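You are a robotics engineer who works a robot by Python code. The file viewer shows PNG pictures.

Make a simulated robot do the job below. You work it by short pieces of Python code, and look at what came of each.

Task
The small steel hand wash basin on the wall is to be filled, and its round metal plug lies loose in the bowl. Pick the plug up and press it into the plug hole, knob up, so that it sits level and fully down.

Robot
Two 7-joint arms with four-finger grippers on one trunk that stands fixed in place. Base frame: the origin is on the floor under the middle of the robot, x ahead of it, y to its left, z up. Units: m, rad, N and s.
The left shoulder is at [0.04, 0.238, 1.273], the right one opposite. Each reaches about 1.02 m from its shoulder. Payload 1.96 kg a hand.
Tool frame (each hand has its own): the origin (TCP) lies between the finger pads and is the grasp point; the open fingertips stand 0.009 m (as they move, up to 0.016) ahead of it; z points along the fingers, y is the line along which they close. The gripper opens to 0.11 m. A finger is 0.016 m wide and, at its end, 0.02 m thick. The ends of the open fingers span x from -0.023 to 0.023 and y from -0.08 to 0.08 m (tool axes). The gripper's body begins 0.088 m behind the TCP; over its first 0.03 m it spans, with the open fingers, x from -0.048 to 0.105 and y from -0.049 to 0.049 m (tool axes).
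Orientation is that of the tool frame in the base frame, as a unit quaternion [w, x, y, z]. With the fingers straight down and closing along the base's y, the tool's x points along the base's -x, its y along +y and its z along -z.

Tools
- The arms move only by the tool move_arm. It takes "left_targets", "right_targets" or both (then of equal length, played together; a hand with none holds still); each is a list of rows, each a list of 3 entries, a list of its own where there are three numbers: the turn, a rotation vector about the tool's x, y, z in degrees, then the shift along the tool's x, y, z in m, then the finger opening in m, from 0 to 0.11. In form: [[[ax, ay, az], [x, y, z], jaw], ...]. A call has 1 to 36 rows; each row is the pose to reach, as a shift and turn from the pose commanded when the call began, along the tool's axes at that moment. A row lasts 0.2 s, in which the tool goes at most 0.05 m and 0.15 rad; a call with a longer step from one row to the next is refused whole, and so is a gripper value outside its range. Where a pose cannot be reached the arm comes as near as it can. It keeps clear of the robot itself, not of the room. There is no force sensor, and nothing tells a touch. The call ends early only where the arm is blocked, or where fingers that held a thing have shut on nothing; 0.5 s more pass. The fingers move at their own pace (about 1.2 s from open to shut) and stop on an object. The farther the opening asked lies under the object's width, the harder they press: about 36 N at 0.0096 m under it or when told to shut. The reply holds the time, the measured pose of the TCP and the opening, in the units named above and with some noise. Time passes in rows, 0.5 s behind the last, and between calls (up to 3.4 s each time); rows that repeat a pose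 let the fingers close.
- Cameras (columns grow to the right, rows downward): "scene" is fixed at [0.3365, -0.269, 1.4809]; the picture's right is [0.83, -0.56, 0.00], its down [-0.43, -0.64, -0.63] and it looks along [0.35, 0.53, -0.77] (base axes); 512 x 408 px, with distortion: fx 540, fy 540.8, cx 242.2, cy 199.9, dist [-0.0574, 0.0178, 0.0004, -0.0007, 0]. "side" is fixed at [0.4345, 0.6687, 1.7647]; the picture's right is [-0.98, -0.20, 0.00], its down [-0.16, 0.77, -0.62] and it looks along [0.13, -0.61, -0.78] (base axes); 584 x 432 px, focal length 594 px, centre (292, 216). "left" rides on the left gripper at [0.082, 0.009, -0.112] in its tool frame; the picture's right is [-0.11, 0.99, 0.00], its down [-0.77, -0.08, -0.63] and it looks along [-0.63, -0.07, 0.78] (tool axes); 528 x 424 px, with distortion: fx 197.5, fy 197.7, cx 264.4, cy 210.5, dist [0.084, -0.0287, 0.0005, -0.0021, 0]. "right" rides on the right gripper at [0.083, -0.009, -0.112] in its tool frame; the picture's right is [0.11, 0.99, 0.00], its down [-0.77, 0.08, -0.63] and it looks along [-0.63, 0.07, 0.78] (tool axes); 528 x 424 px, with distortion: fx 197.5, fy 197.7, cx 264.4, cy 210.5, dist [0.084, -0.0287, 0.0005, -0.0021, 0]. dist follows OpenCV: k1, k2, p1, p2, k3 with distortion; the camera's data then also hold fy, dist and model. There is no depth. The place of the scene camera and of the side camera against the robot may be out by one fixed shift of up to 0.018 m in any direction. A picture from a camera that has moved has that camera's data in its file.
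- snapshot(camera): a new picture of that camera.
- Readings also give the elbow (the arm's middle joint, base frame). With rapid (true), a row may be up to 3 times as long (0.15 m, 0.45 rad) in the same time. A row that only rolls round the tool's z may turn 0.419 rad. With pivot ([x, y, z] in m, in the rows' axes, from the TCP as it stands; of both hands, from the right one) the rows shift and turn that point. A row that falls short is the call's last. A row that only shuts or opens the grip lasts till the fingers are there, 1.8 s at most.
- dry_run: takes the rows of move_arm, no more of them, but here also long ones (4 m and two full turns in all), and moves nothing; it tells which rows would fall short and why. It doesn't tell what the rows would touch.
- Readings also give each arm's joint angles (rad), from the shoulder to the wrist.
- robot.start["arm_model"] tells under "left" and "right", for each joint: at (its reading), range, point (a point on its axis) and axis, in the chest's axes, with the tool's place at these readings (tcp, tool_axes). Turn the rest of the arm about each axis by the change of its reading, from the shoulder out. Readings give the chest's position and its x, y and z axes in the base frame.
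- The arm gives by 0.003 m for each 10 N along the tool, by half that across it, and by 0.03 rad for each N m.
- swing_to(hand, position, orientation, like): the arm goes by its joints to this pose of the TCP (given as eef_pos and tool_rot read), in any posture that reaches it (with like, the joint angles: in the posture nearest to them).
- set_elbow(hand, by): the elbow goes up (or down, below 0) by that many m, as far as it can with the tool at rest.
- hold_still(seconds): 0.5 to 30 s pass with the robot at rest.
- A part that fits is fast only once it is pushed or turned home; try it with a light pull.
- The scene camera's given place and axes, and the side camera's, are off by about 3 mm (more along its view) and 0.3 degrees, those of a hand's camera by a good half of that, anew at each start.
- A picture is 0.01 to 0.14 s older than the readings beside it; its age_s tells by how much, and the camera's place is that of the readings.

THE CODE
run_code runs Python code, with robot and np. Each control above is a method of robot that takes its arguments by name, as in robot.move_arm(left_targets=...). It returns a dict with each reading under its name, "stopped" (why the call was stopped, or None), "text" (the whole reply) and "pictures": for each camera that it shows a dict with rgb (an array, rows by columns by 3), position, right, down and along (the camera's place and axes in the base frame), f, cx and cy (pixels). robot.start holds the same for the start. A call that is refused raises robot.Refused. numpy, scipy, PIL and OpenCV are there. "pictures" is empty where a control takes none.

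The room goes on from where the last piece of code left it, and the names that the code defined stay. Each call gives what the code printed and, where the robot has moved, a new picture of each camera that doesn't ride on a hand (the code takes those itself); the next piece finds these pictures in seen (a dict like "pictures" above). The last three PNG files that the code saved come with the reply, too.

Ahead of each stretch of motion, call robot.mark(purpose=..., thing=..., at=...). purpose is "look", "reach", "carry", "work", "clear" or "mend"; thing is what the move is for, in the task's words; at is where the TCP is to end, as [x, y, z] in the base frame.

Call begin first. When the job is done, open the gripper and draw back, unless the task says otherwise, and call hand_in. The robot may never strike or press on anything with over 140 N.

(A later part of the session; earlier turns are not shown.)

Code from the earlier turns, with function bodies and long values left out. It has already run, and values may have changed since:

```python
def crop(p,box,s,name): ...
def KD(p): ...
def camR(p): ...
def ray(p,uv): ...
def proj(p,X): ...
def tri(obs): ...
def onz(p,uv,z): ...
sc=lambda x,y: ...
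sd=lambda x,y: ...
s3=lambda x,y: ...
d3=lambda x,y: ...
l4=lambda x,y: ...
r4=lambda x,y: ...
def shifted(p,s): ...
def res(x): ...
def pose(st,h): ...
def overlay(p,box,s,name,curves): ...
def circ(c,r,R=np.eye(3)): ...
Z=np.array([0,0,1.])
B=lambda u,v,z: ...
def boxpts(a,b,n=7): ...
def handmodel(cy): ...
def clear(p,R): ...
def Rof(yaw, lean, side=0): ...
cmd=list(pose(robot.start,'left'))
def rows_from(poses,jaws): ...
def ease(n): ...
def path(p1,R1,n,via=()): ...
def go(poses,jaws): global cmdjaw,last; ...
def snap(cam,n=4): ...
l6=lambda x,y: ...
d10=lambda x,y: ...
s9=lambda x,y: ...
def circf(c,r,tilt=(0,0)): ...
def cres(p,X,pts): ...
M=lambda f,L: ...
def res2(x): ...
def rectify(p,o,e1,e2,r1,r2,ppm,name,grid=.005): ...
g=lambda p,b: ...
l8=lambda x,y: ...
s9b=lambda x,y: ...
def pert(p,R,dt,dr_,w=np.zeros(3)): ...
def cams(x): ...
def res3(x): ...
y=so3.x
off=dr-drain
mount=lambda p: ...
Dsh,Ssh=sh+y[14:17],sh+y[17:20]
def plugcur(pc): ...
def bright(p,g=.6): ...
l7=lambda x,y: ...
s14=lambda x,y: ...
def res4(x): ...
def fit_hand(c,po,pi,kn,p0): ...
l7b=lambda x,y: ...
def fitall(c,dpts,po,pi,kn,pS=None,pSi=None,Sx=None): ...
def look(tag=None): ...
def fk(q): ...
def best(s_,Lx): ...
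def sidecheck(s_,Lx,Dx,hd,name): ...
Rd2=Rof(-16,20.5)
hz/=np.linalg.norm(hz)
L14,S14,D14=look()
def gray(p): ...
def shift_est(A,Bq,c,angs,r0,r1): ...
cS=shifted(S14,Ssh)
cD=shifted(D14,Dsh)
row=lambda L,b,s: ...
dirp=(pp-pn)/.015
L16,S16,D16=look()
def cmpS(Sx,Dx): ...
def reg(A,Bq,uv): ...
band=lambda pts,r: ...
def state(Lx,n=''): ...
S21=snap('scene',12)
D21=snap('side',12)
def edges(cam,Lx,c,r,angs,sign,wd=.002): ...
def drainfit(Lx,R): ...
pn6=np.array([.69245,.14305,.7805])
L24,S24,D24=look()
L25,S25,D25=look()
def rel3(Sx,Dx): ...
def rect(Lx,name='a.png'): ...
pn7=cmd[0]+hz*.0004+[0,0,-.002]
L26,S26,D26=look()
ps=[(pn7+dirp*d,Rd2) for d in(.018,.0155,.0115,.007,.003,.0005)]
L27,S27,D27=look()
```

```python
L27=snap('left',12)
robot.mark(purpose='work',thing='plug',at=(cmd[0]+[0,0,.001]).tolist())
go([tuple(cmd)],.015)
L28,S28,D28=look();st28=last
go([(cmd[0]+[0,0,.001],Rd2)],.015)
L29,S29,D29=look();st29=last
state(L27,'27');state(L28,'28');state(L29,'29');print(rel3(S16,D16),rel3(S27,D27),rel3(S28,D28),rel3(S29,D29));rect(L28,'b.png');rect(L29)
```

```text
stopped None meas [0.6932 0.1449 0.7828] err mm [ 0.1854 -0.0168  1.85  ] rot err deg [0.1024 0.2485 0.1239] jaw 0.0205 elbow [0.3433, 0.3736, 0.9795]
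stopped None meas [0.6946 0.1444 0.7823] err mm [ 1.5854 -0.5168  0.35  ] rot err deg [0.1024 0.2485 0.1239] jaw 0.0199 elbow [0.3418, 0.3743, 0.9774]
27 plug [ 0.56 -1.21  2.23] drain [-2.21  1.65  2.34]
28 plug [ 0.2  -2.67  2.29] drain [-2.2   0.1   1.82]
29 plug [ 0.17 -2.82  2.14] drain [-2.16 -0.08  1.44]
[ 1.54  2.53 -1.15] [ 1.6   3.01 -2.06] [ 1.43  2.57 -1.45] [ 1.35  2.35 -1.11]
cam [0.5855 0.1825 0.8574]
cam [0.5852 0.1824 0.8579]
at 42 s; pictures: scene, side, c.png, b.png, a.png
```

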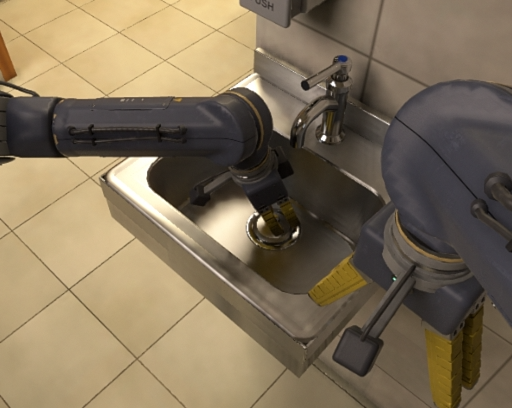

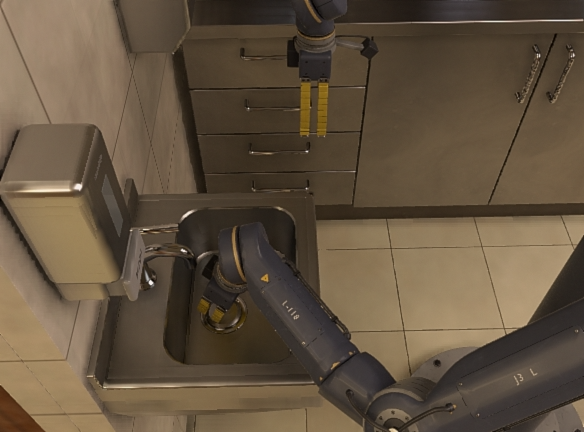

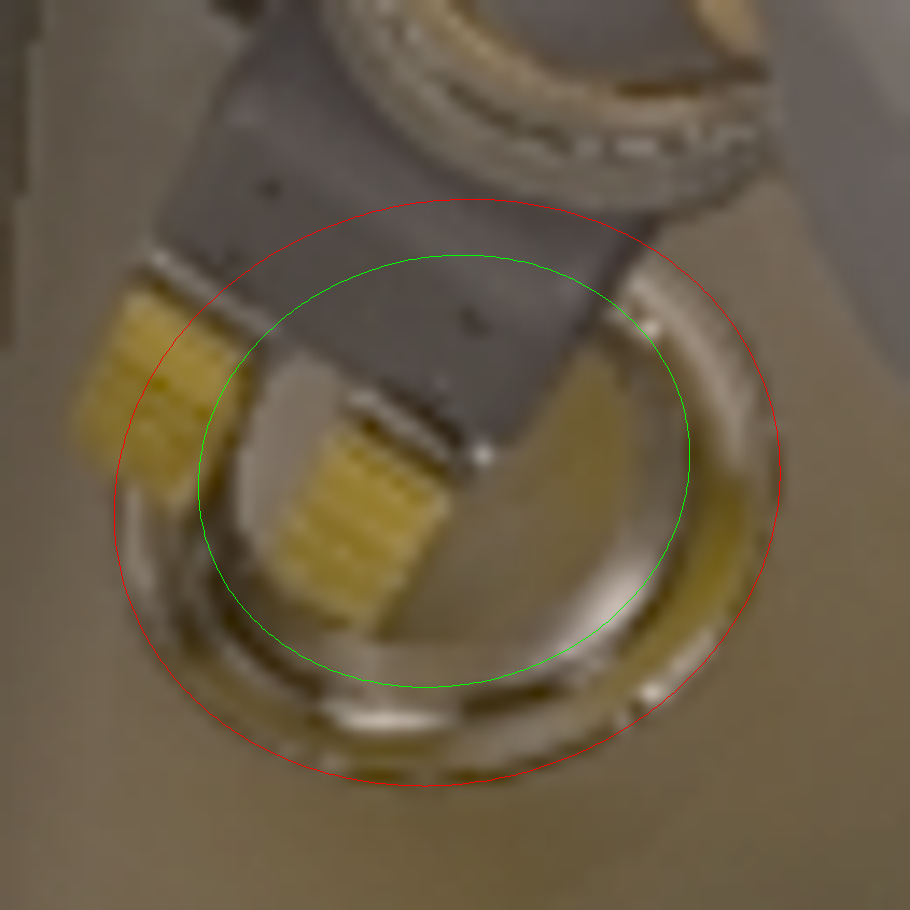

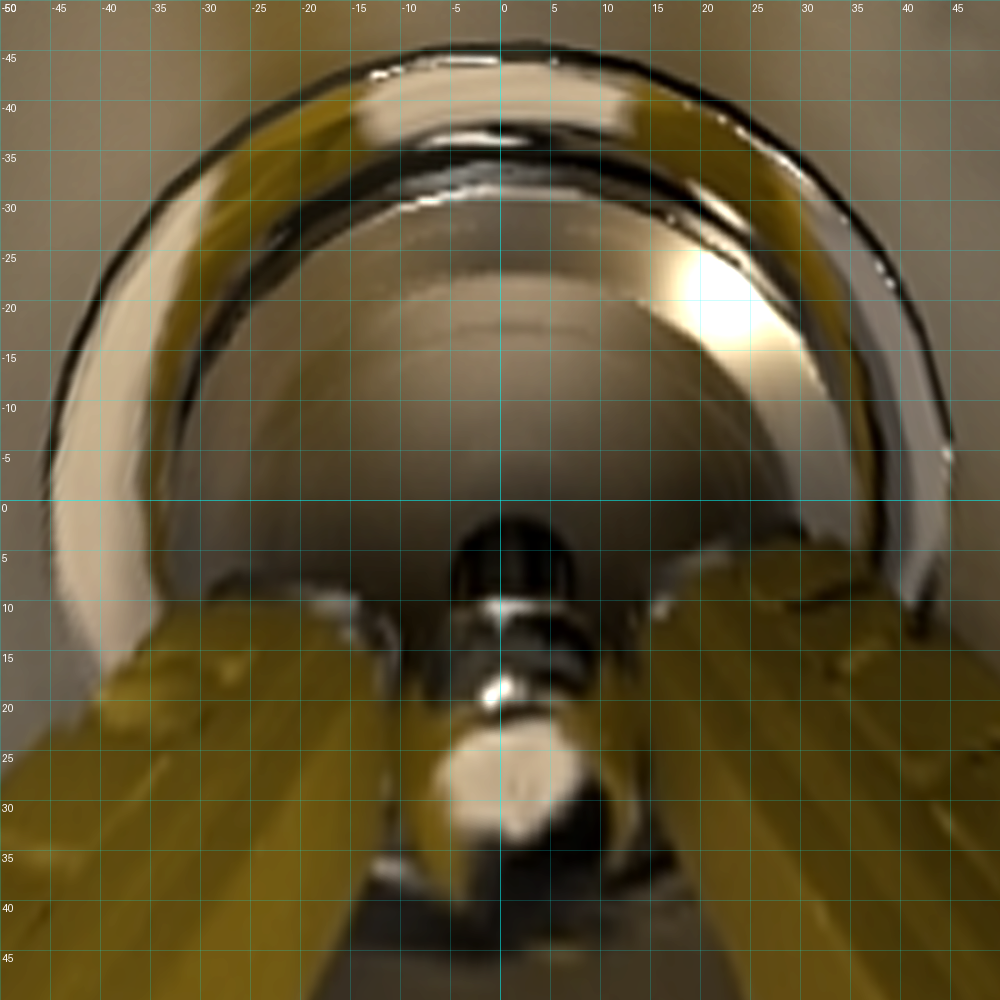

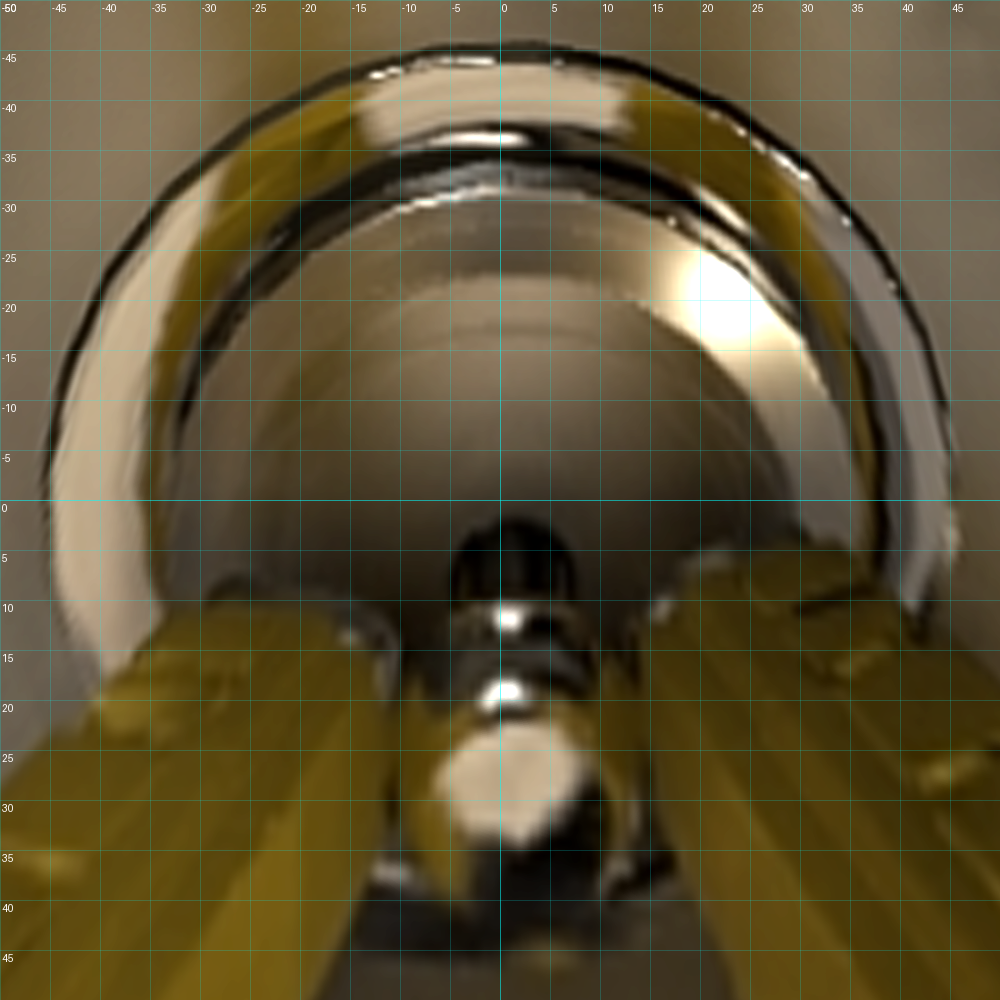

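```python
L29=snap('left',12)
go([(cmd[0]+[0,0,.0008],Rd2)],.015)
L30,S30,D30=look();st30=last
state(L29,'29');state(L30,'30');print(rel3(S29,D29),rel3(S30,D30));rect(L30)
print(st28['left_joint angles'],st29['left_joint angles'],st30['left_joint angles'])
```

```text
stopped None meas [0.6934 0.1435 0.7844] err mm [ 0.3854 -1.4168  1.65  ] rot err deg [0.0065 0.3759 0.1009] jaw 0.0199 elbow [0.3443, 0.3755, 0.9782]
29 plug [ 0.18 -2.81  2.15] drain [-2.16 -0.08  1.44]
30 plug [ 0.08 -2.9   2.21] drain [-2.19 -1.66  0.75]
[ 1.35  2.35 -1.11] [ 1.36  2.51 -0.19]
cam [0.5852 0.1825 0.8589]
[0.749, 0.368, -0.88, 1.408, 1.115, -1.637, 0.934] [0.749, 0.37, -0.88, 1.41, 1.115, -1.639, 0.935] [0.75, 0.37, -0.88, 1.414, 1.117, -1.642, 0.939]
at 42 s; pictures: scene, side, b.png, c.png, a.png
```

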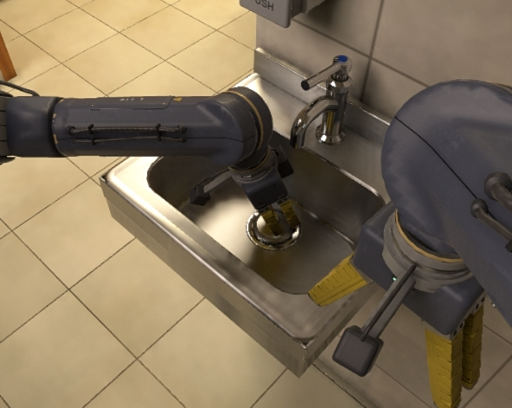

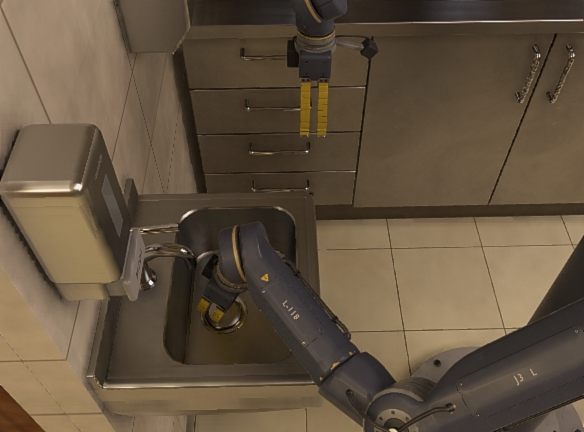

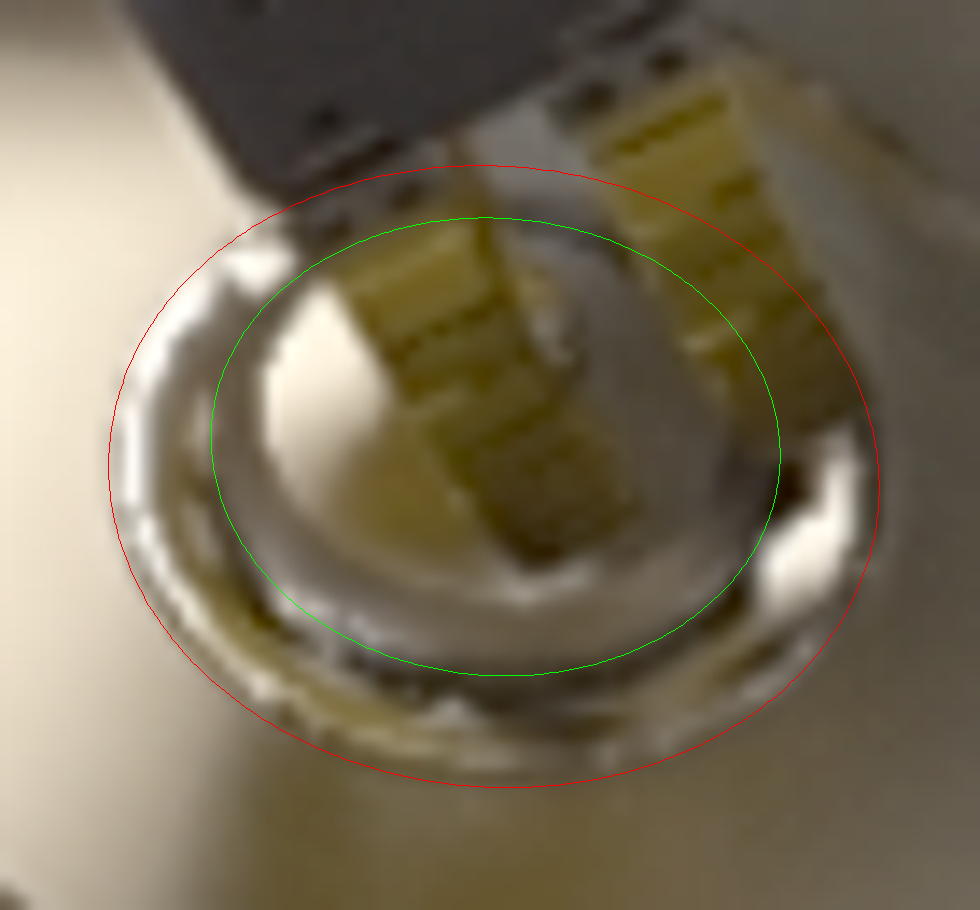

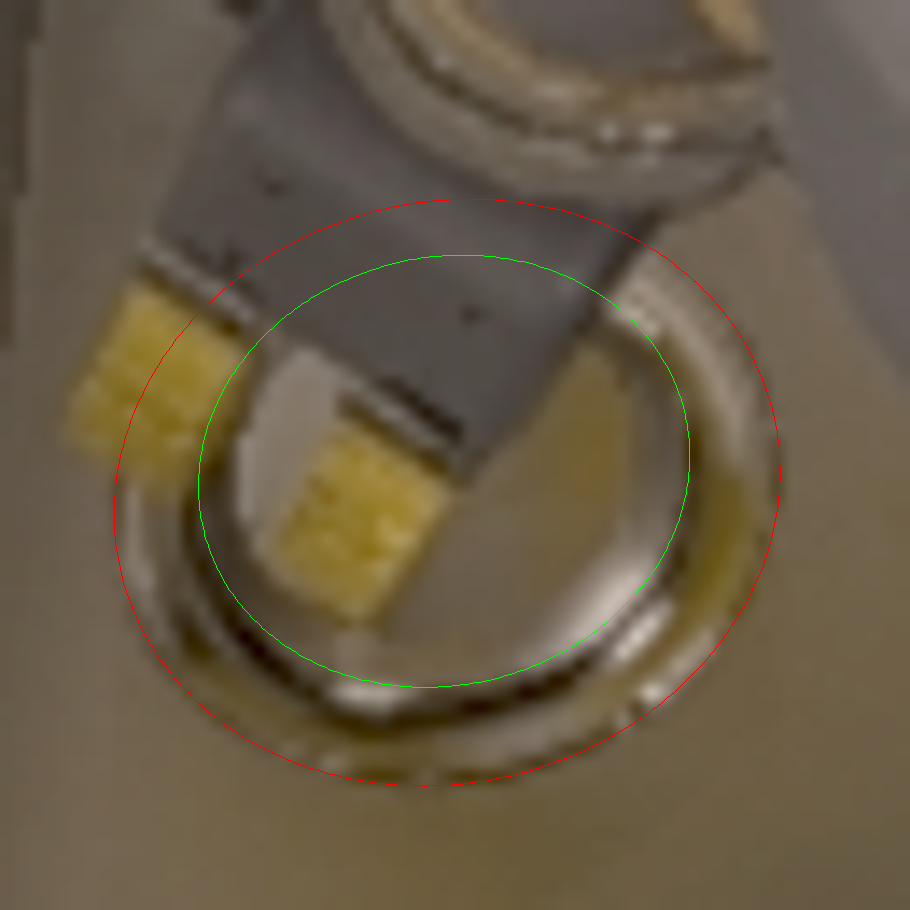

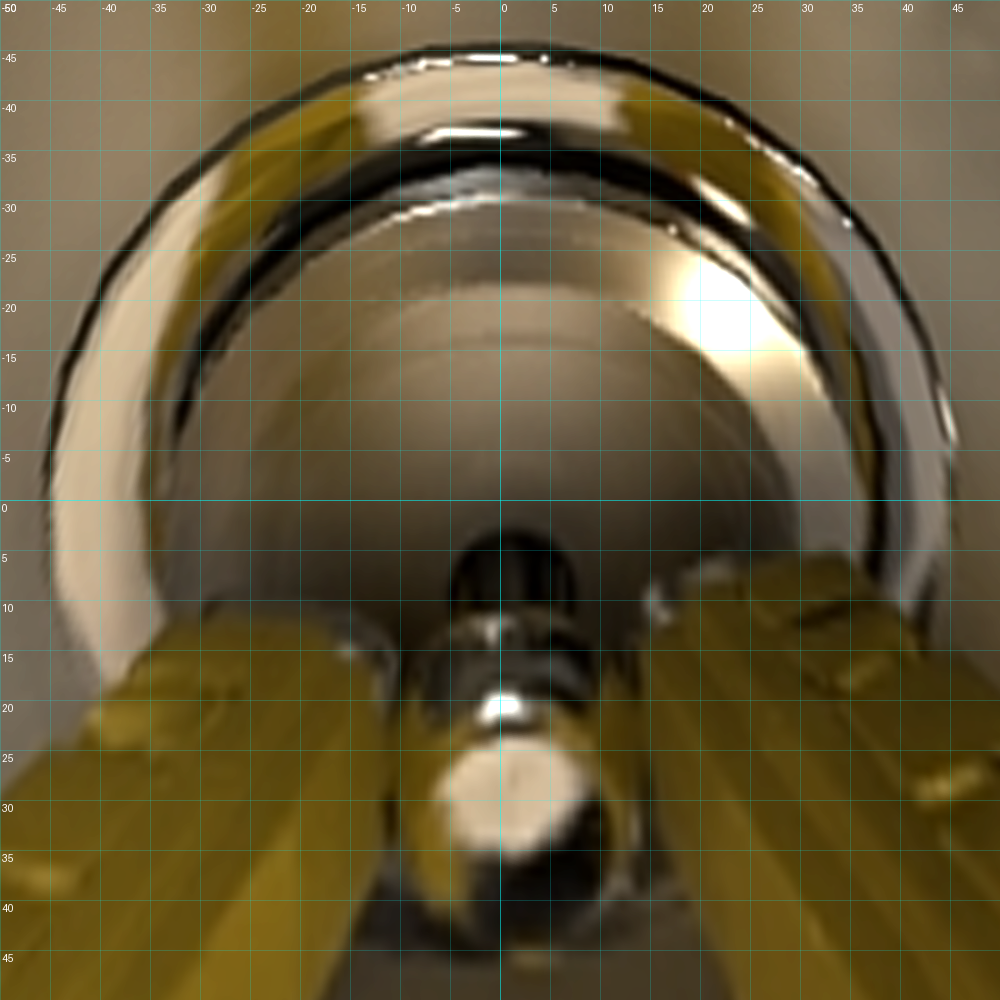

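```python
ty=Rd2[:,1]
pn8=cmd[0]+hz*.00045-ty*.00095;pn8[2]=.7818
top=pn8+[0,0,.03]-hz*.006;c0=cmd[0].copy()
ps=[(c0+(top-c0)*[a,a,b],Rd2) for a,b in((.05,.15),(.4,.52),(.85,.87),(1,1))]
ps+=[(pn8+(top-pn8)*[a,a,b],Rd2) for a,b in((.75,.87),(.2,.58),(0,.3),(0,.11),(0,.05))]
print([np.round(clear(p-off+R@[-.002,0,0],R),3) for p,R in ps])
robot.mark(purpose='work',thing='plug',at=pn8.tolist())
go(ps,.015)
L31,S31,D31=look();st31=last;state(L31,'31');print(rel3(S31,D31));rect(L31)
```

```text
[array([0.01 , 0.024]), array([0.008, 0.023]), array([0.008, 0.023]), array([0.009, 0.024]), array([0.007, 0.024]), array([0.007, 0.024]), array([0.008, 0.024]), array([0.01 , 0.024]), array([0.011, 0.024])]
stopped None meas [0.693  0.1416 0.7835] err mm [-0.1853 -2.2795  0.2   ] rot err deg [0.0867 0.1368 0.1267] jaw 0.0199 elbow [0.3421, 0.3741, 0.9795]
31 plug [ 0.09 -2.93  2.11] drain [ 0.71 -3.57  0.61]
[1.47 0.67 0.02]
cam [0.5847 0.1805 0.8598]
at 44 s; pictures: scene, side, b.png, c.png, a.png
```

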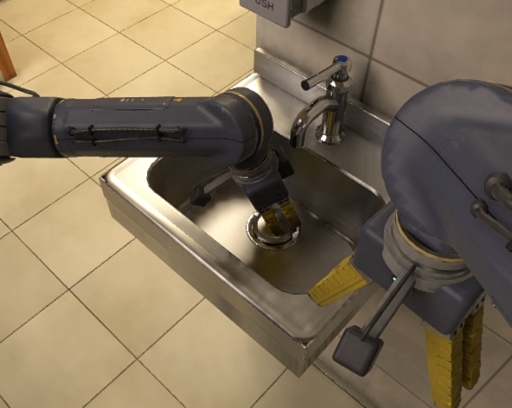

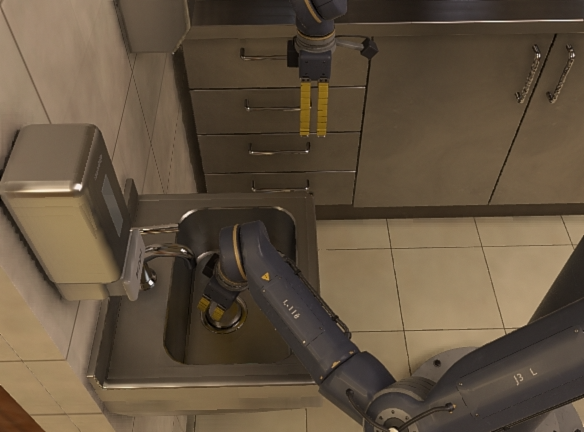

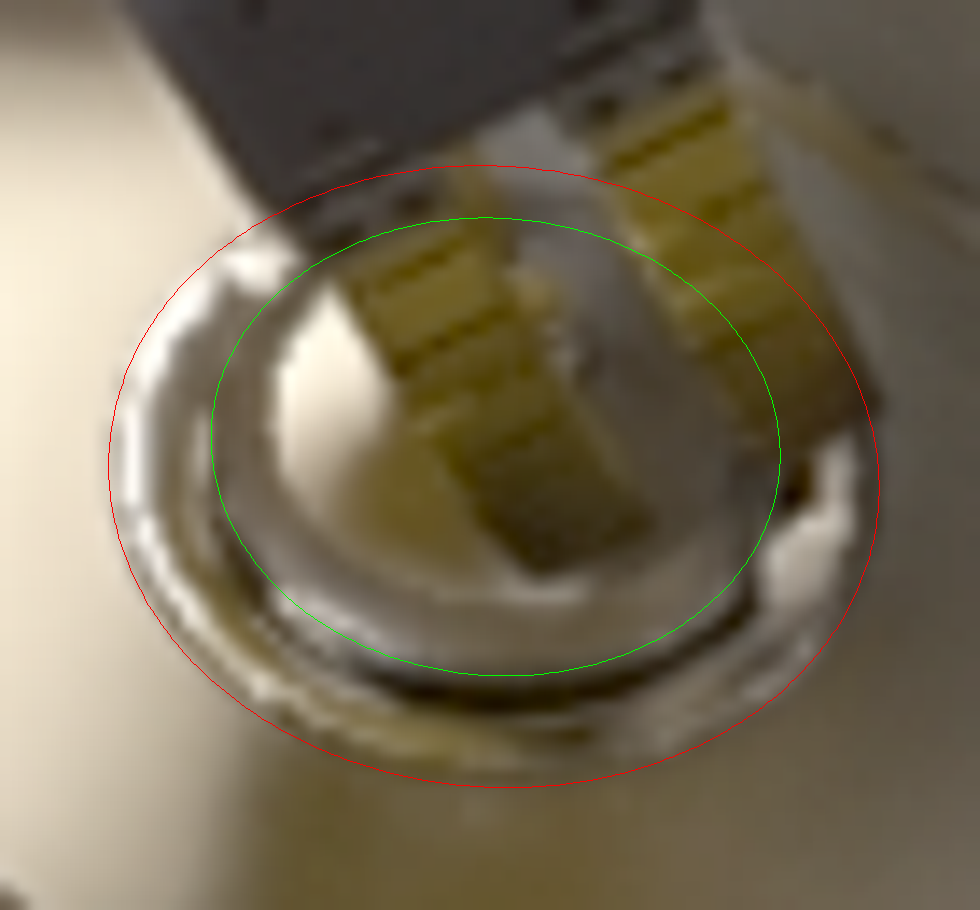

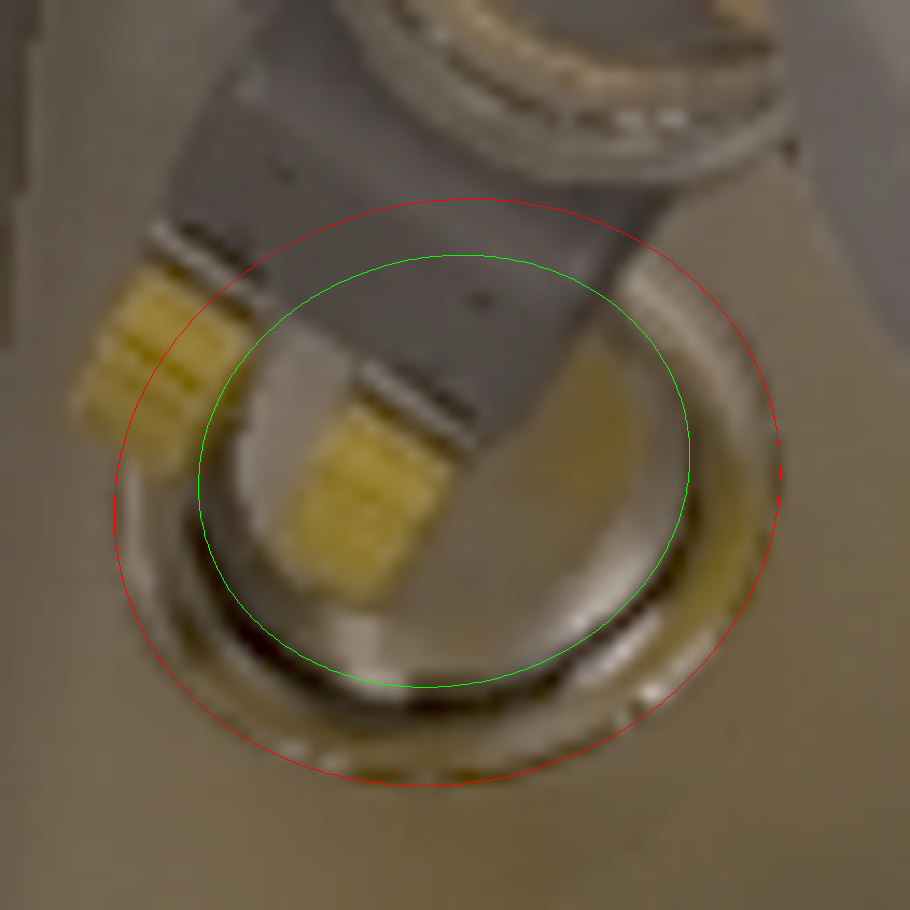

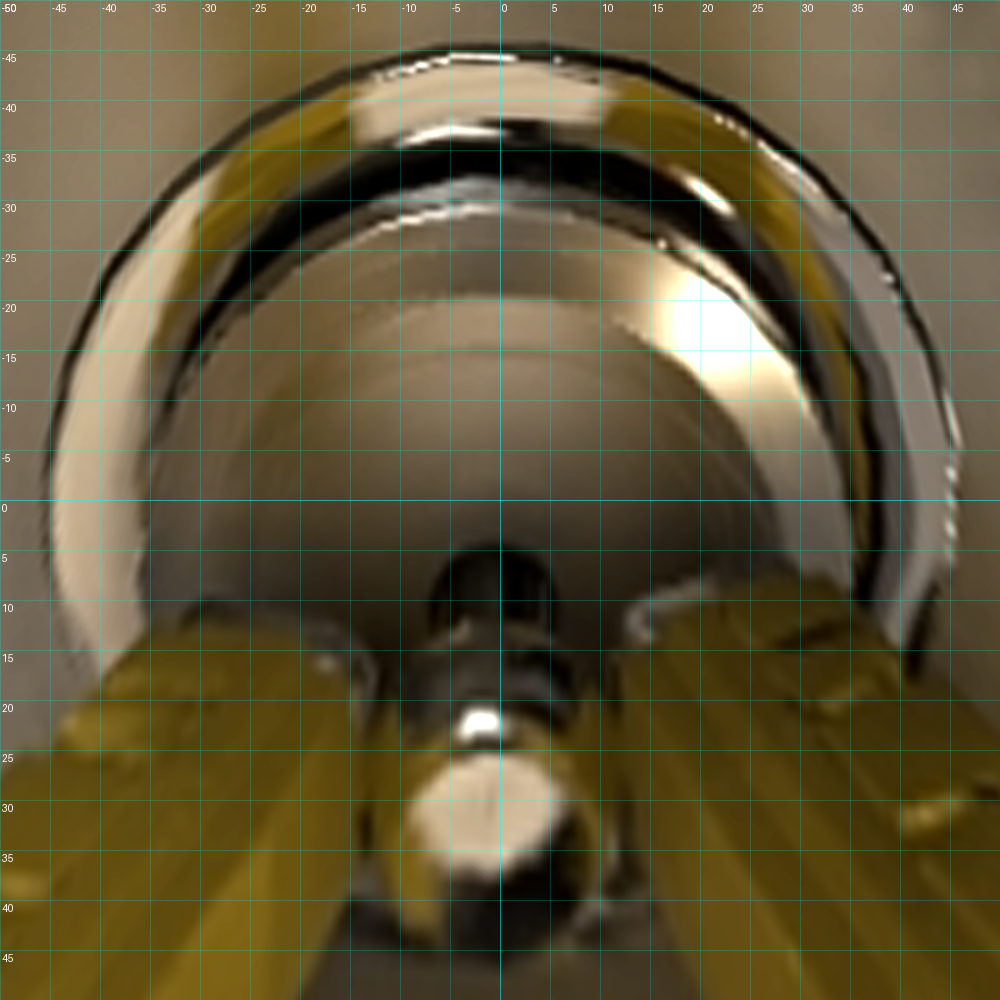

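```python
ps=[(pn8+dirp*d,Rd2) for d in(0,.003,.008,.013,.017,.0195,.02)]
robot.mark(purpose='work',thing='plug',at=ps[-1][0].tolist())
go(ps,.015)
L32,S32,D32=look();st32=last;state(L32,'32');print(rel3(S32,D32));rect(L32)
```

```text
stopped None meas [0.6952 0.1417 0.7739] err mm [-1.1895 -1.2607 12.1   ] rot err deg [0.0867 0.1368 0.1267] jaw 0.0283 elbow [0.345, 0.3703, 0.9756]
32 plug [0.55 2.26 6.77] drain [0.57 3.67 7.82]
[ 0.97  0.38 -0.31]
cam [0.5877 0.1798 0.8492]
at 46 s; pictures: scene, side, b.png, c.png, a.png
```

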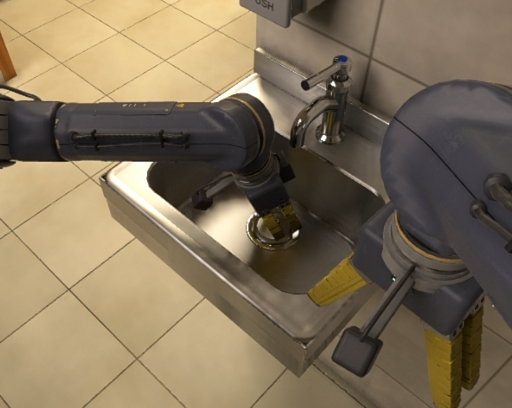

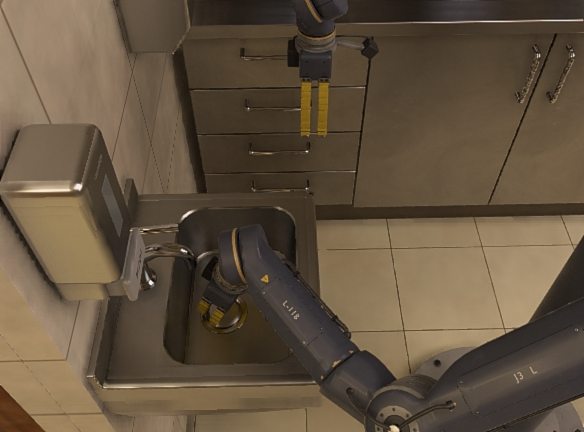

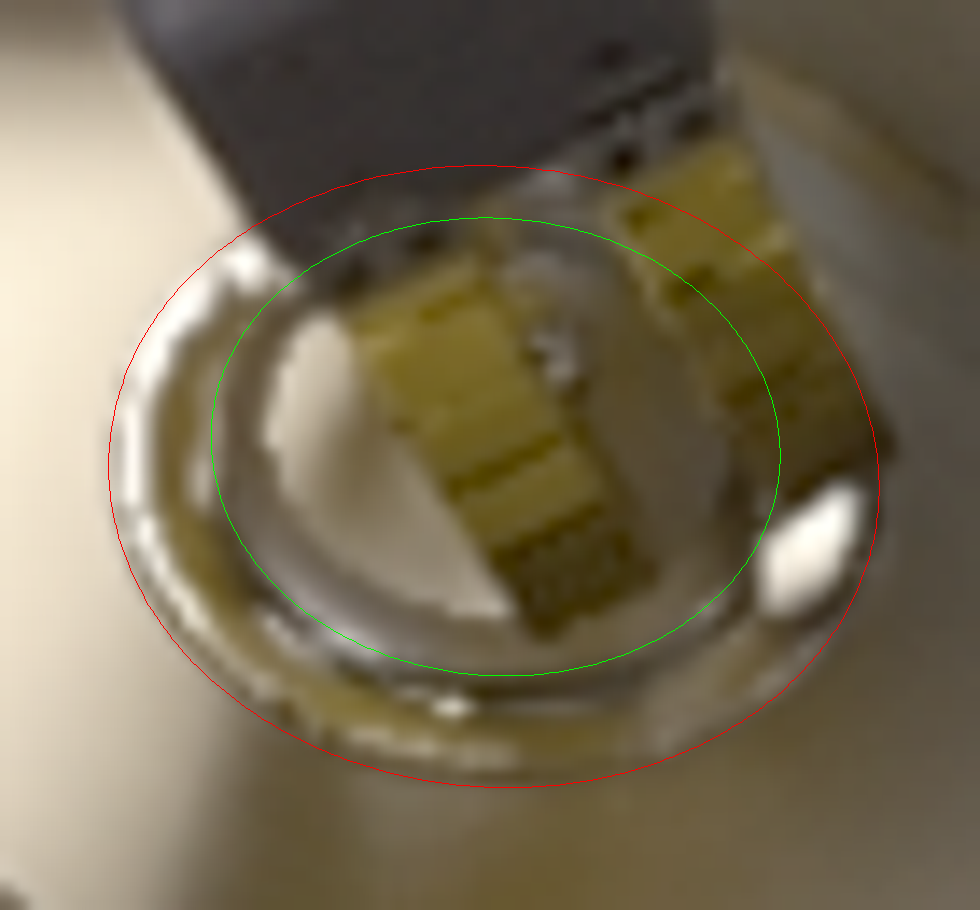

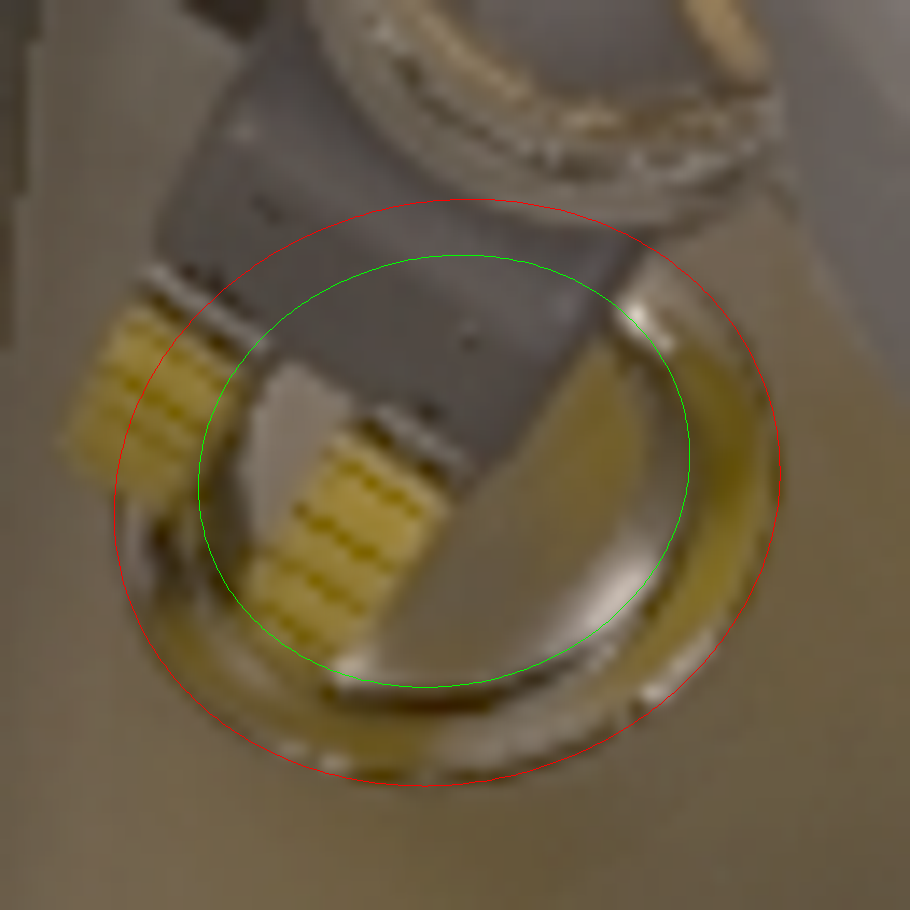

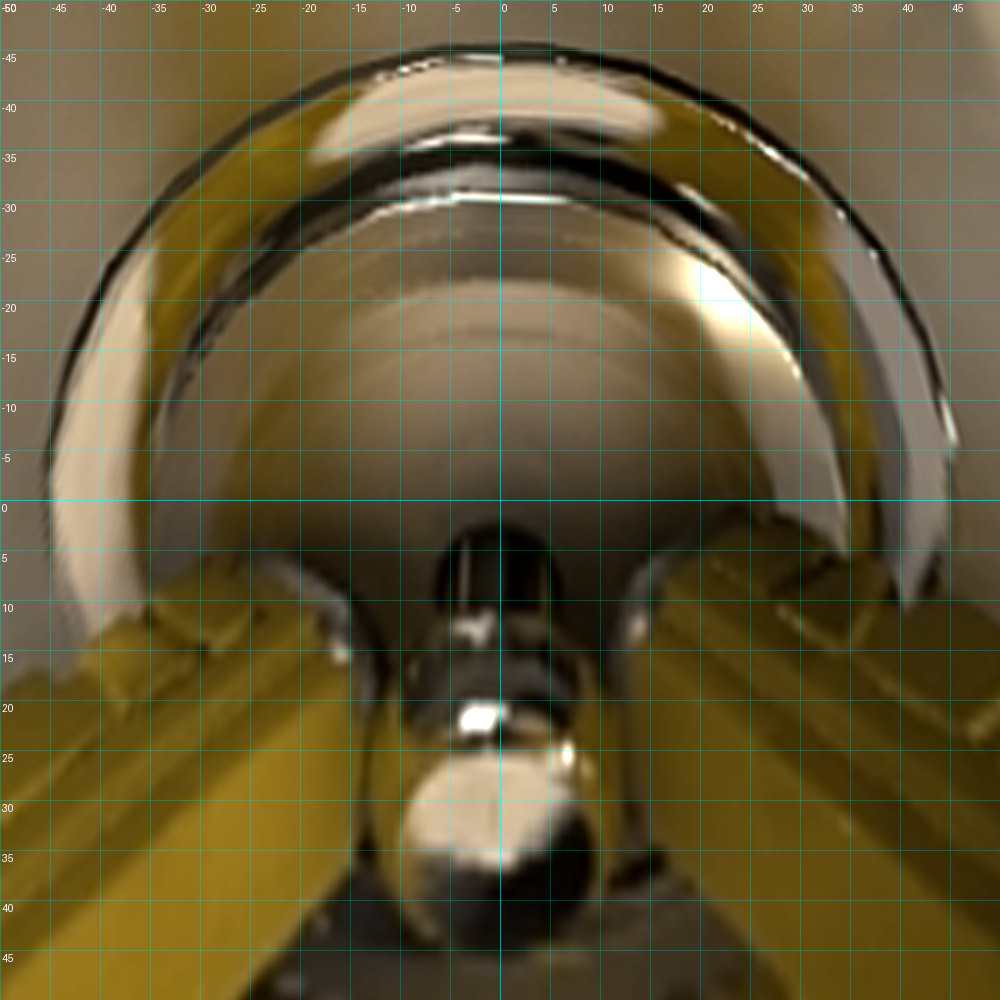

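```python
ps=[(pn8+dirp*d,Rd2) for d in(.019,.0165,.0125,.008,.0035,-.001)]
a0=ps[-1][0];end=np.array([.575,.20,.985]);v1=a0-Rd2[:,2]*.13
ps+=[((1-t)**2*a0+2*t*(1-t)*v1+t*t*end,Rd2) for t in(.03,.09,.19,.32,.47,.63,.78,.9,.975,1)]
jw=[.029]*7+[.035,.045,.055,.065,.075,.08,.08,.08,.08]
print([np.round(clear(p-off+R@[-.002,0,0],R),3) for p,R in ps])
robot.mark(purpose='clear',thing='plug',at=end.tolist())
go(ps,jw)
snap('left',2);Lf=snap('left',8);Sf=snap('scene',8);Df=snap('side',8)
c=y[:3]+[0,0,.0045];cur=[(circf(y[:3],y[3]),'red'),(circf(c,y[9]),'lime'),(circf(c+[0,0,.019],.009),'cyan')]
u=proj(mount(Lf),c)[0].astype(int)
overlay(bright(mount(Lf)),(u[0]-40,u[1]-40,u[0]+40,u[1]+40),12,'a.png',cur);overlay(bright(shifted(Sf,Ssh)),(238,195,308,260),14,'b.png',cur);overlay(bright(shifted(Df,Dsh)),(192,278,257,343),14,'c.png',cur)
```

```text
[array([0.015, 0.027]), array([0.015, 0.027]), array([0.014, 0.026]), array([0.013, 0.025]), array([0.012, 0.025]), array([0.011, 0.024]), array([0.011, 0.022]), array([0.012, 0.019]), array([0.021, 0.026]), array([0.041, 0.047]), array([0.047, 0.067]), array([0.064, 0.065]), array([0.087, 0.075]), array([0.109, 0.089]), array([0.124, 0.1  ]), array([0.129, 0.104])]
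stopped None meas [0.5724 0.1996 0.9875] err mm [-2.6 -0.4  2.5] rot err deg [ 0.254  -0.0005  0.3933] jaw 0.0813 elbow [0.3385, 0.4998, 1.0762]
at 49 s; pictures: scene, side, a.png, b.png, c.png
```

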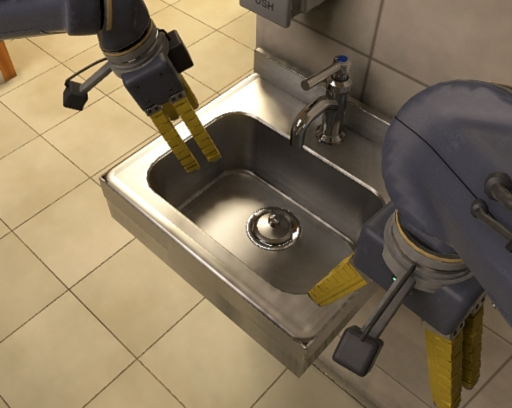

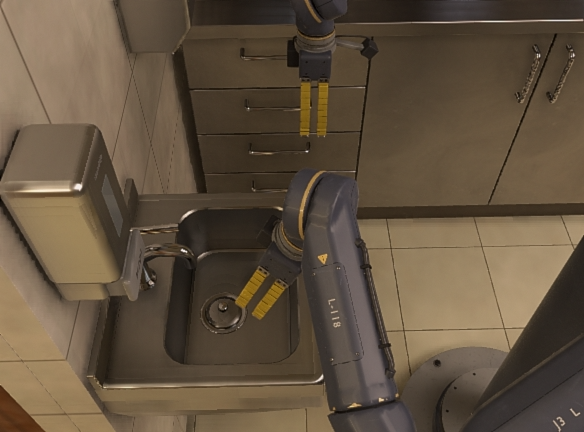

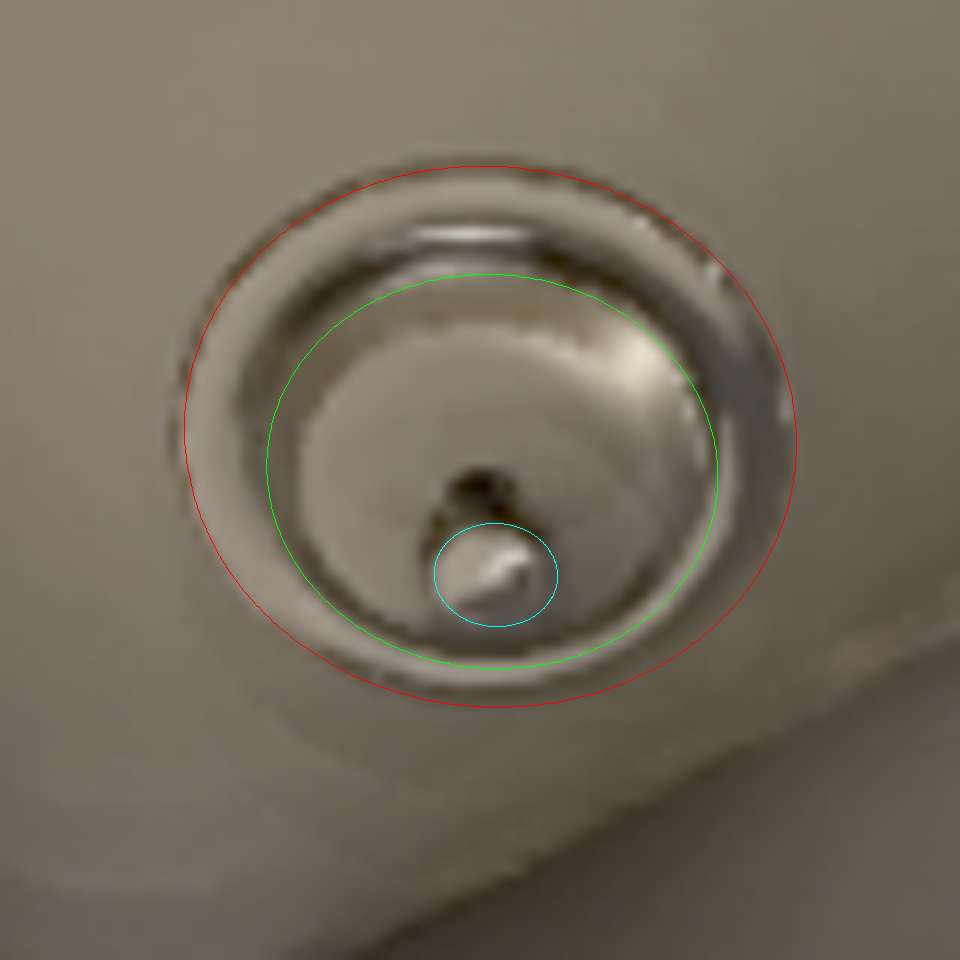

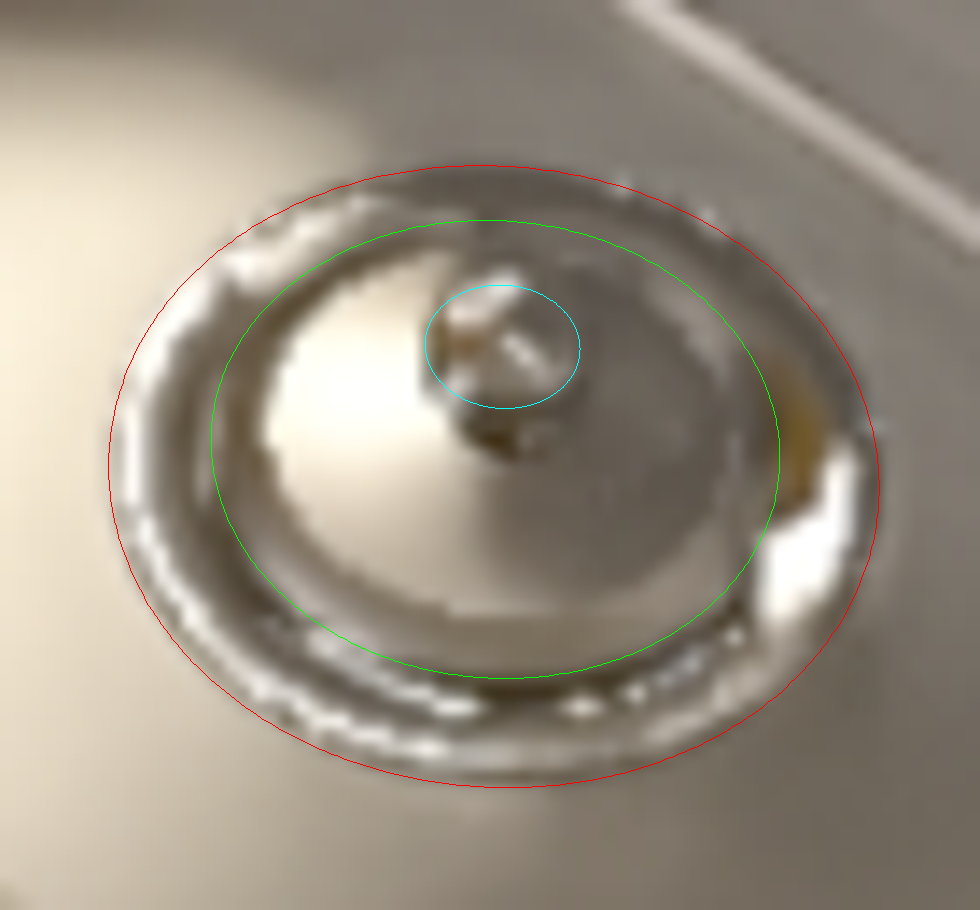

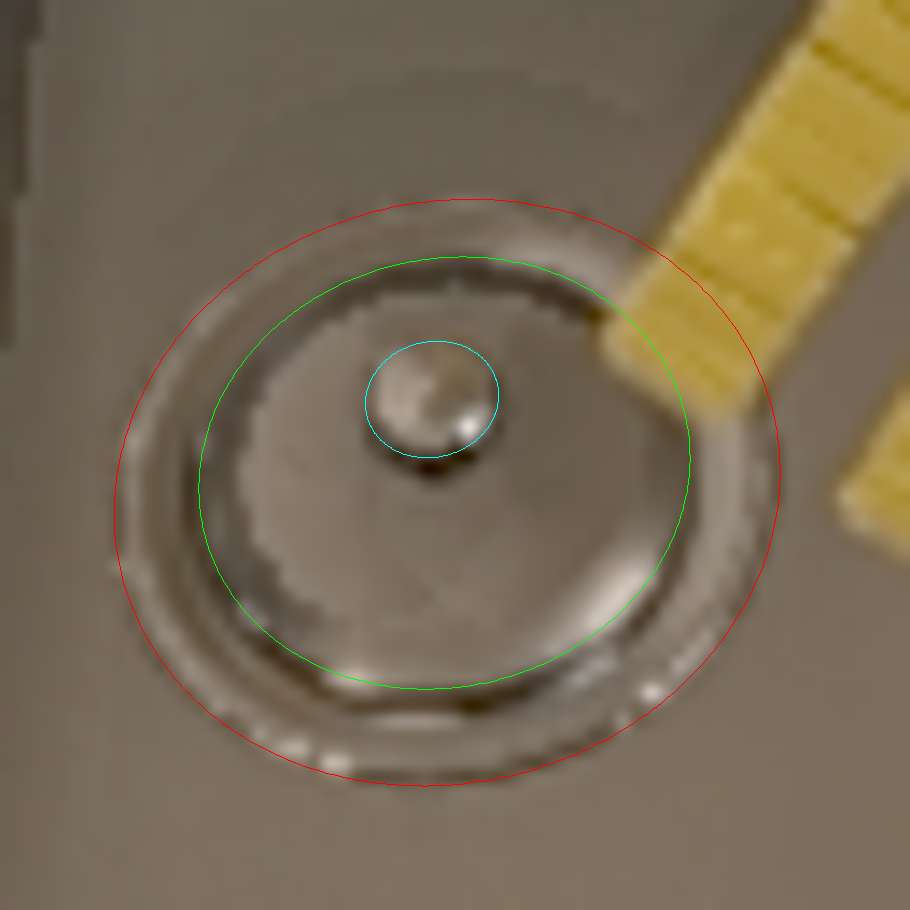

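Request:
hand_in()

```text
Handed in.
```

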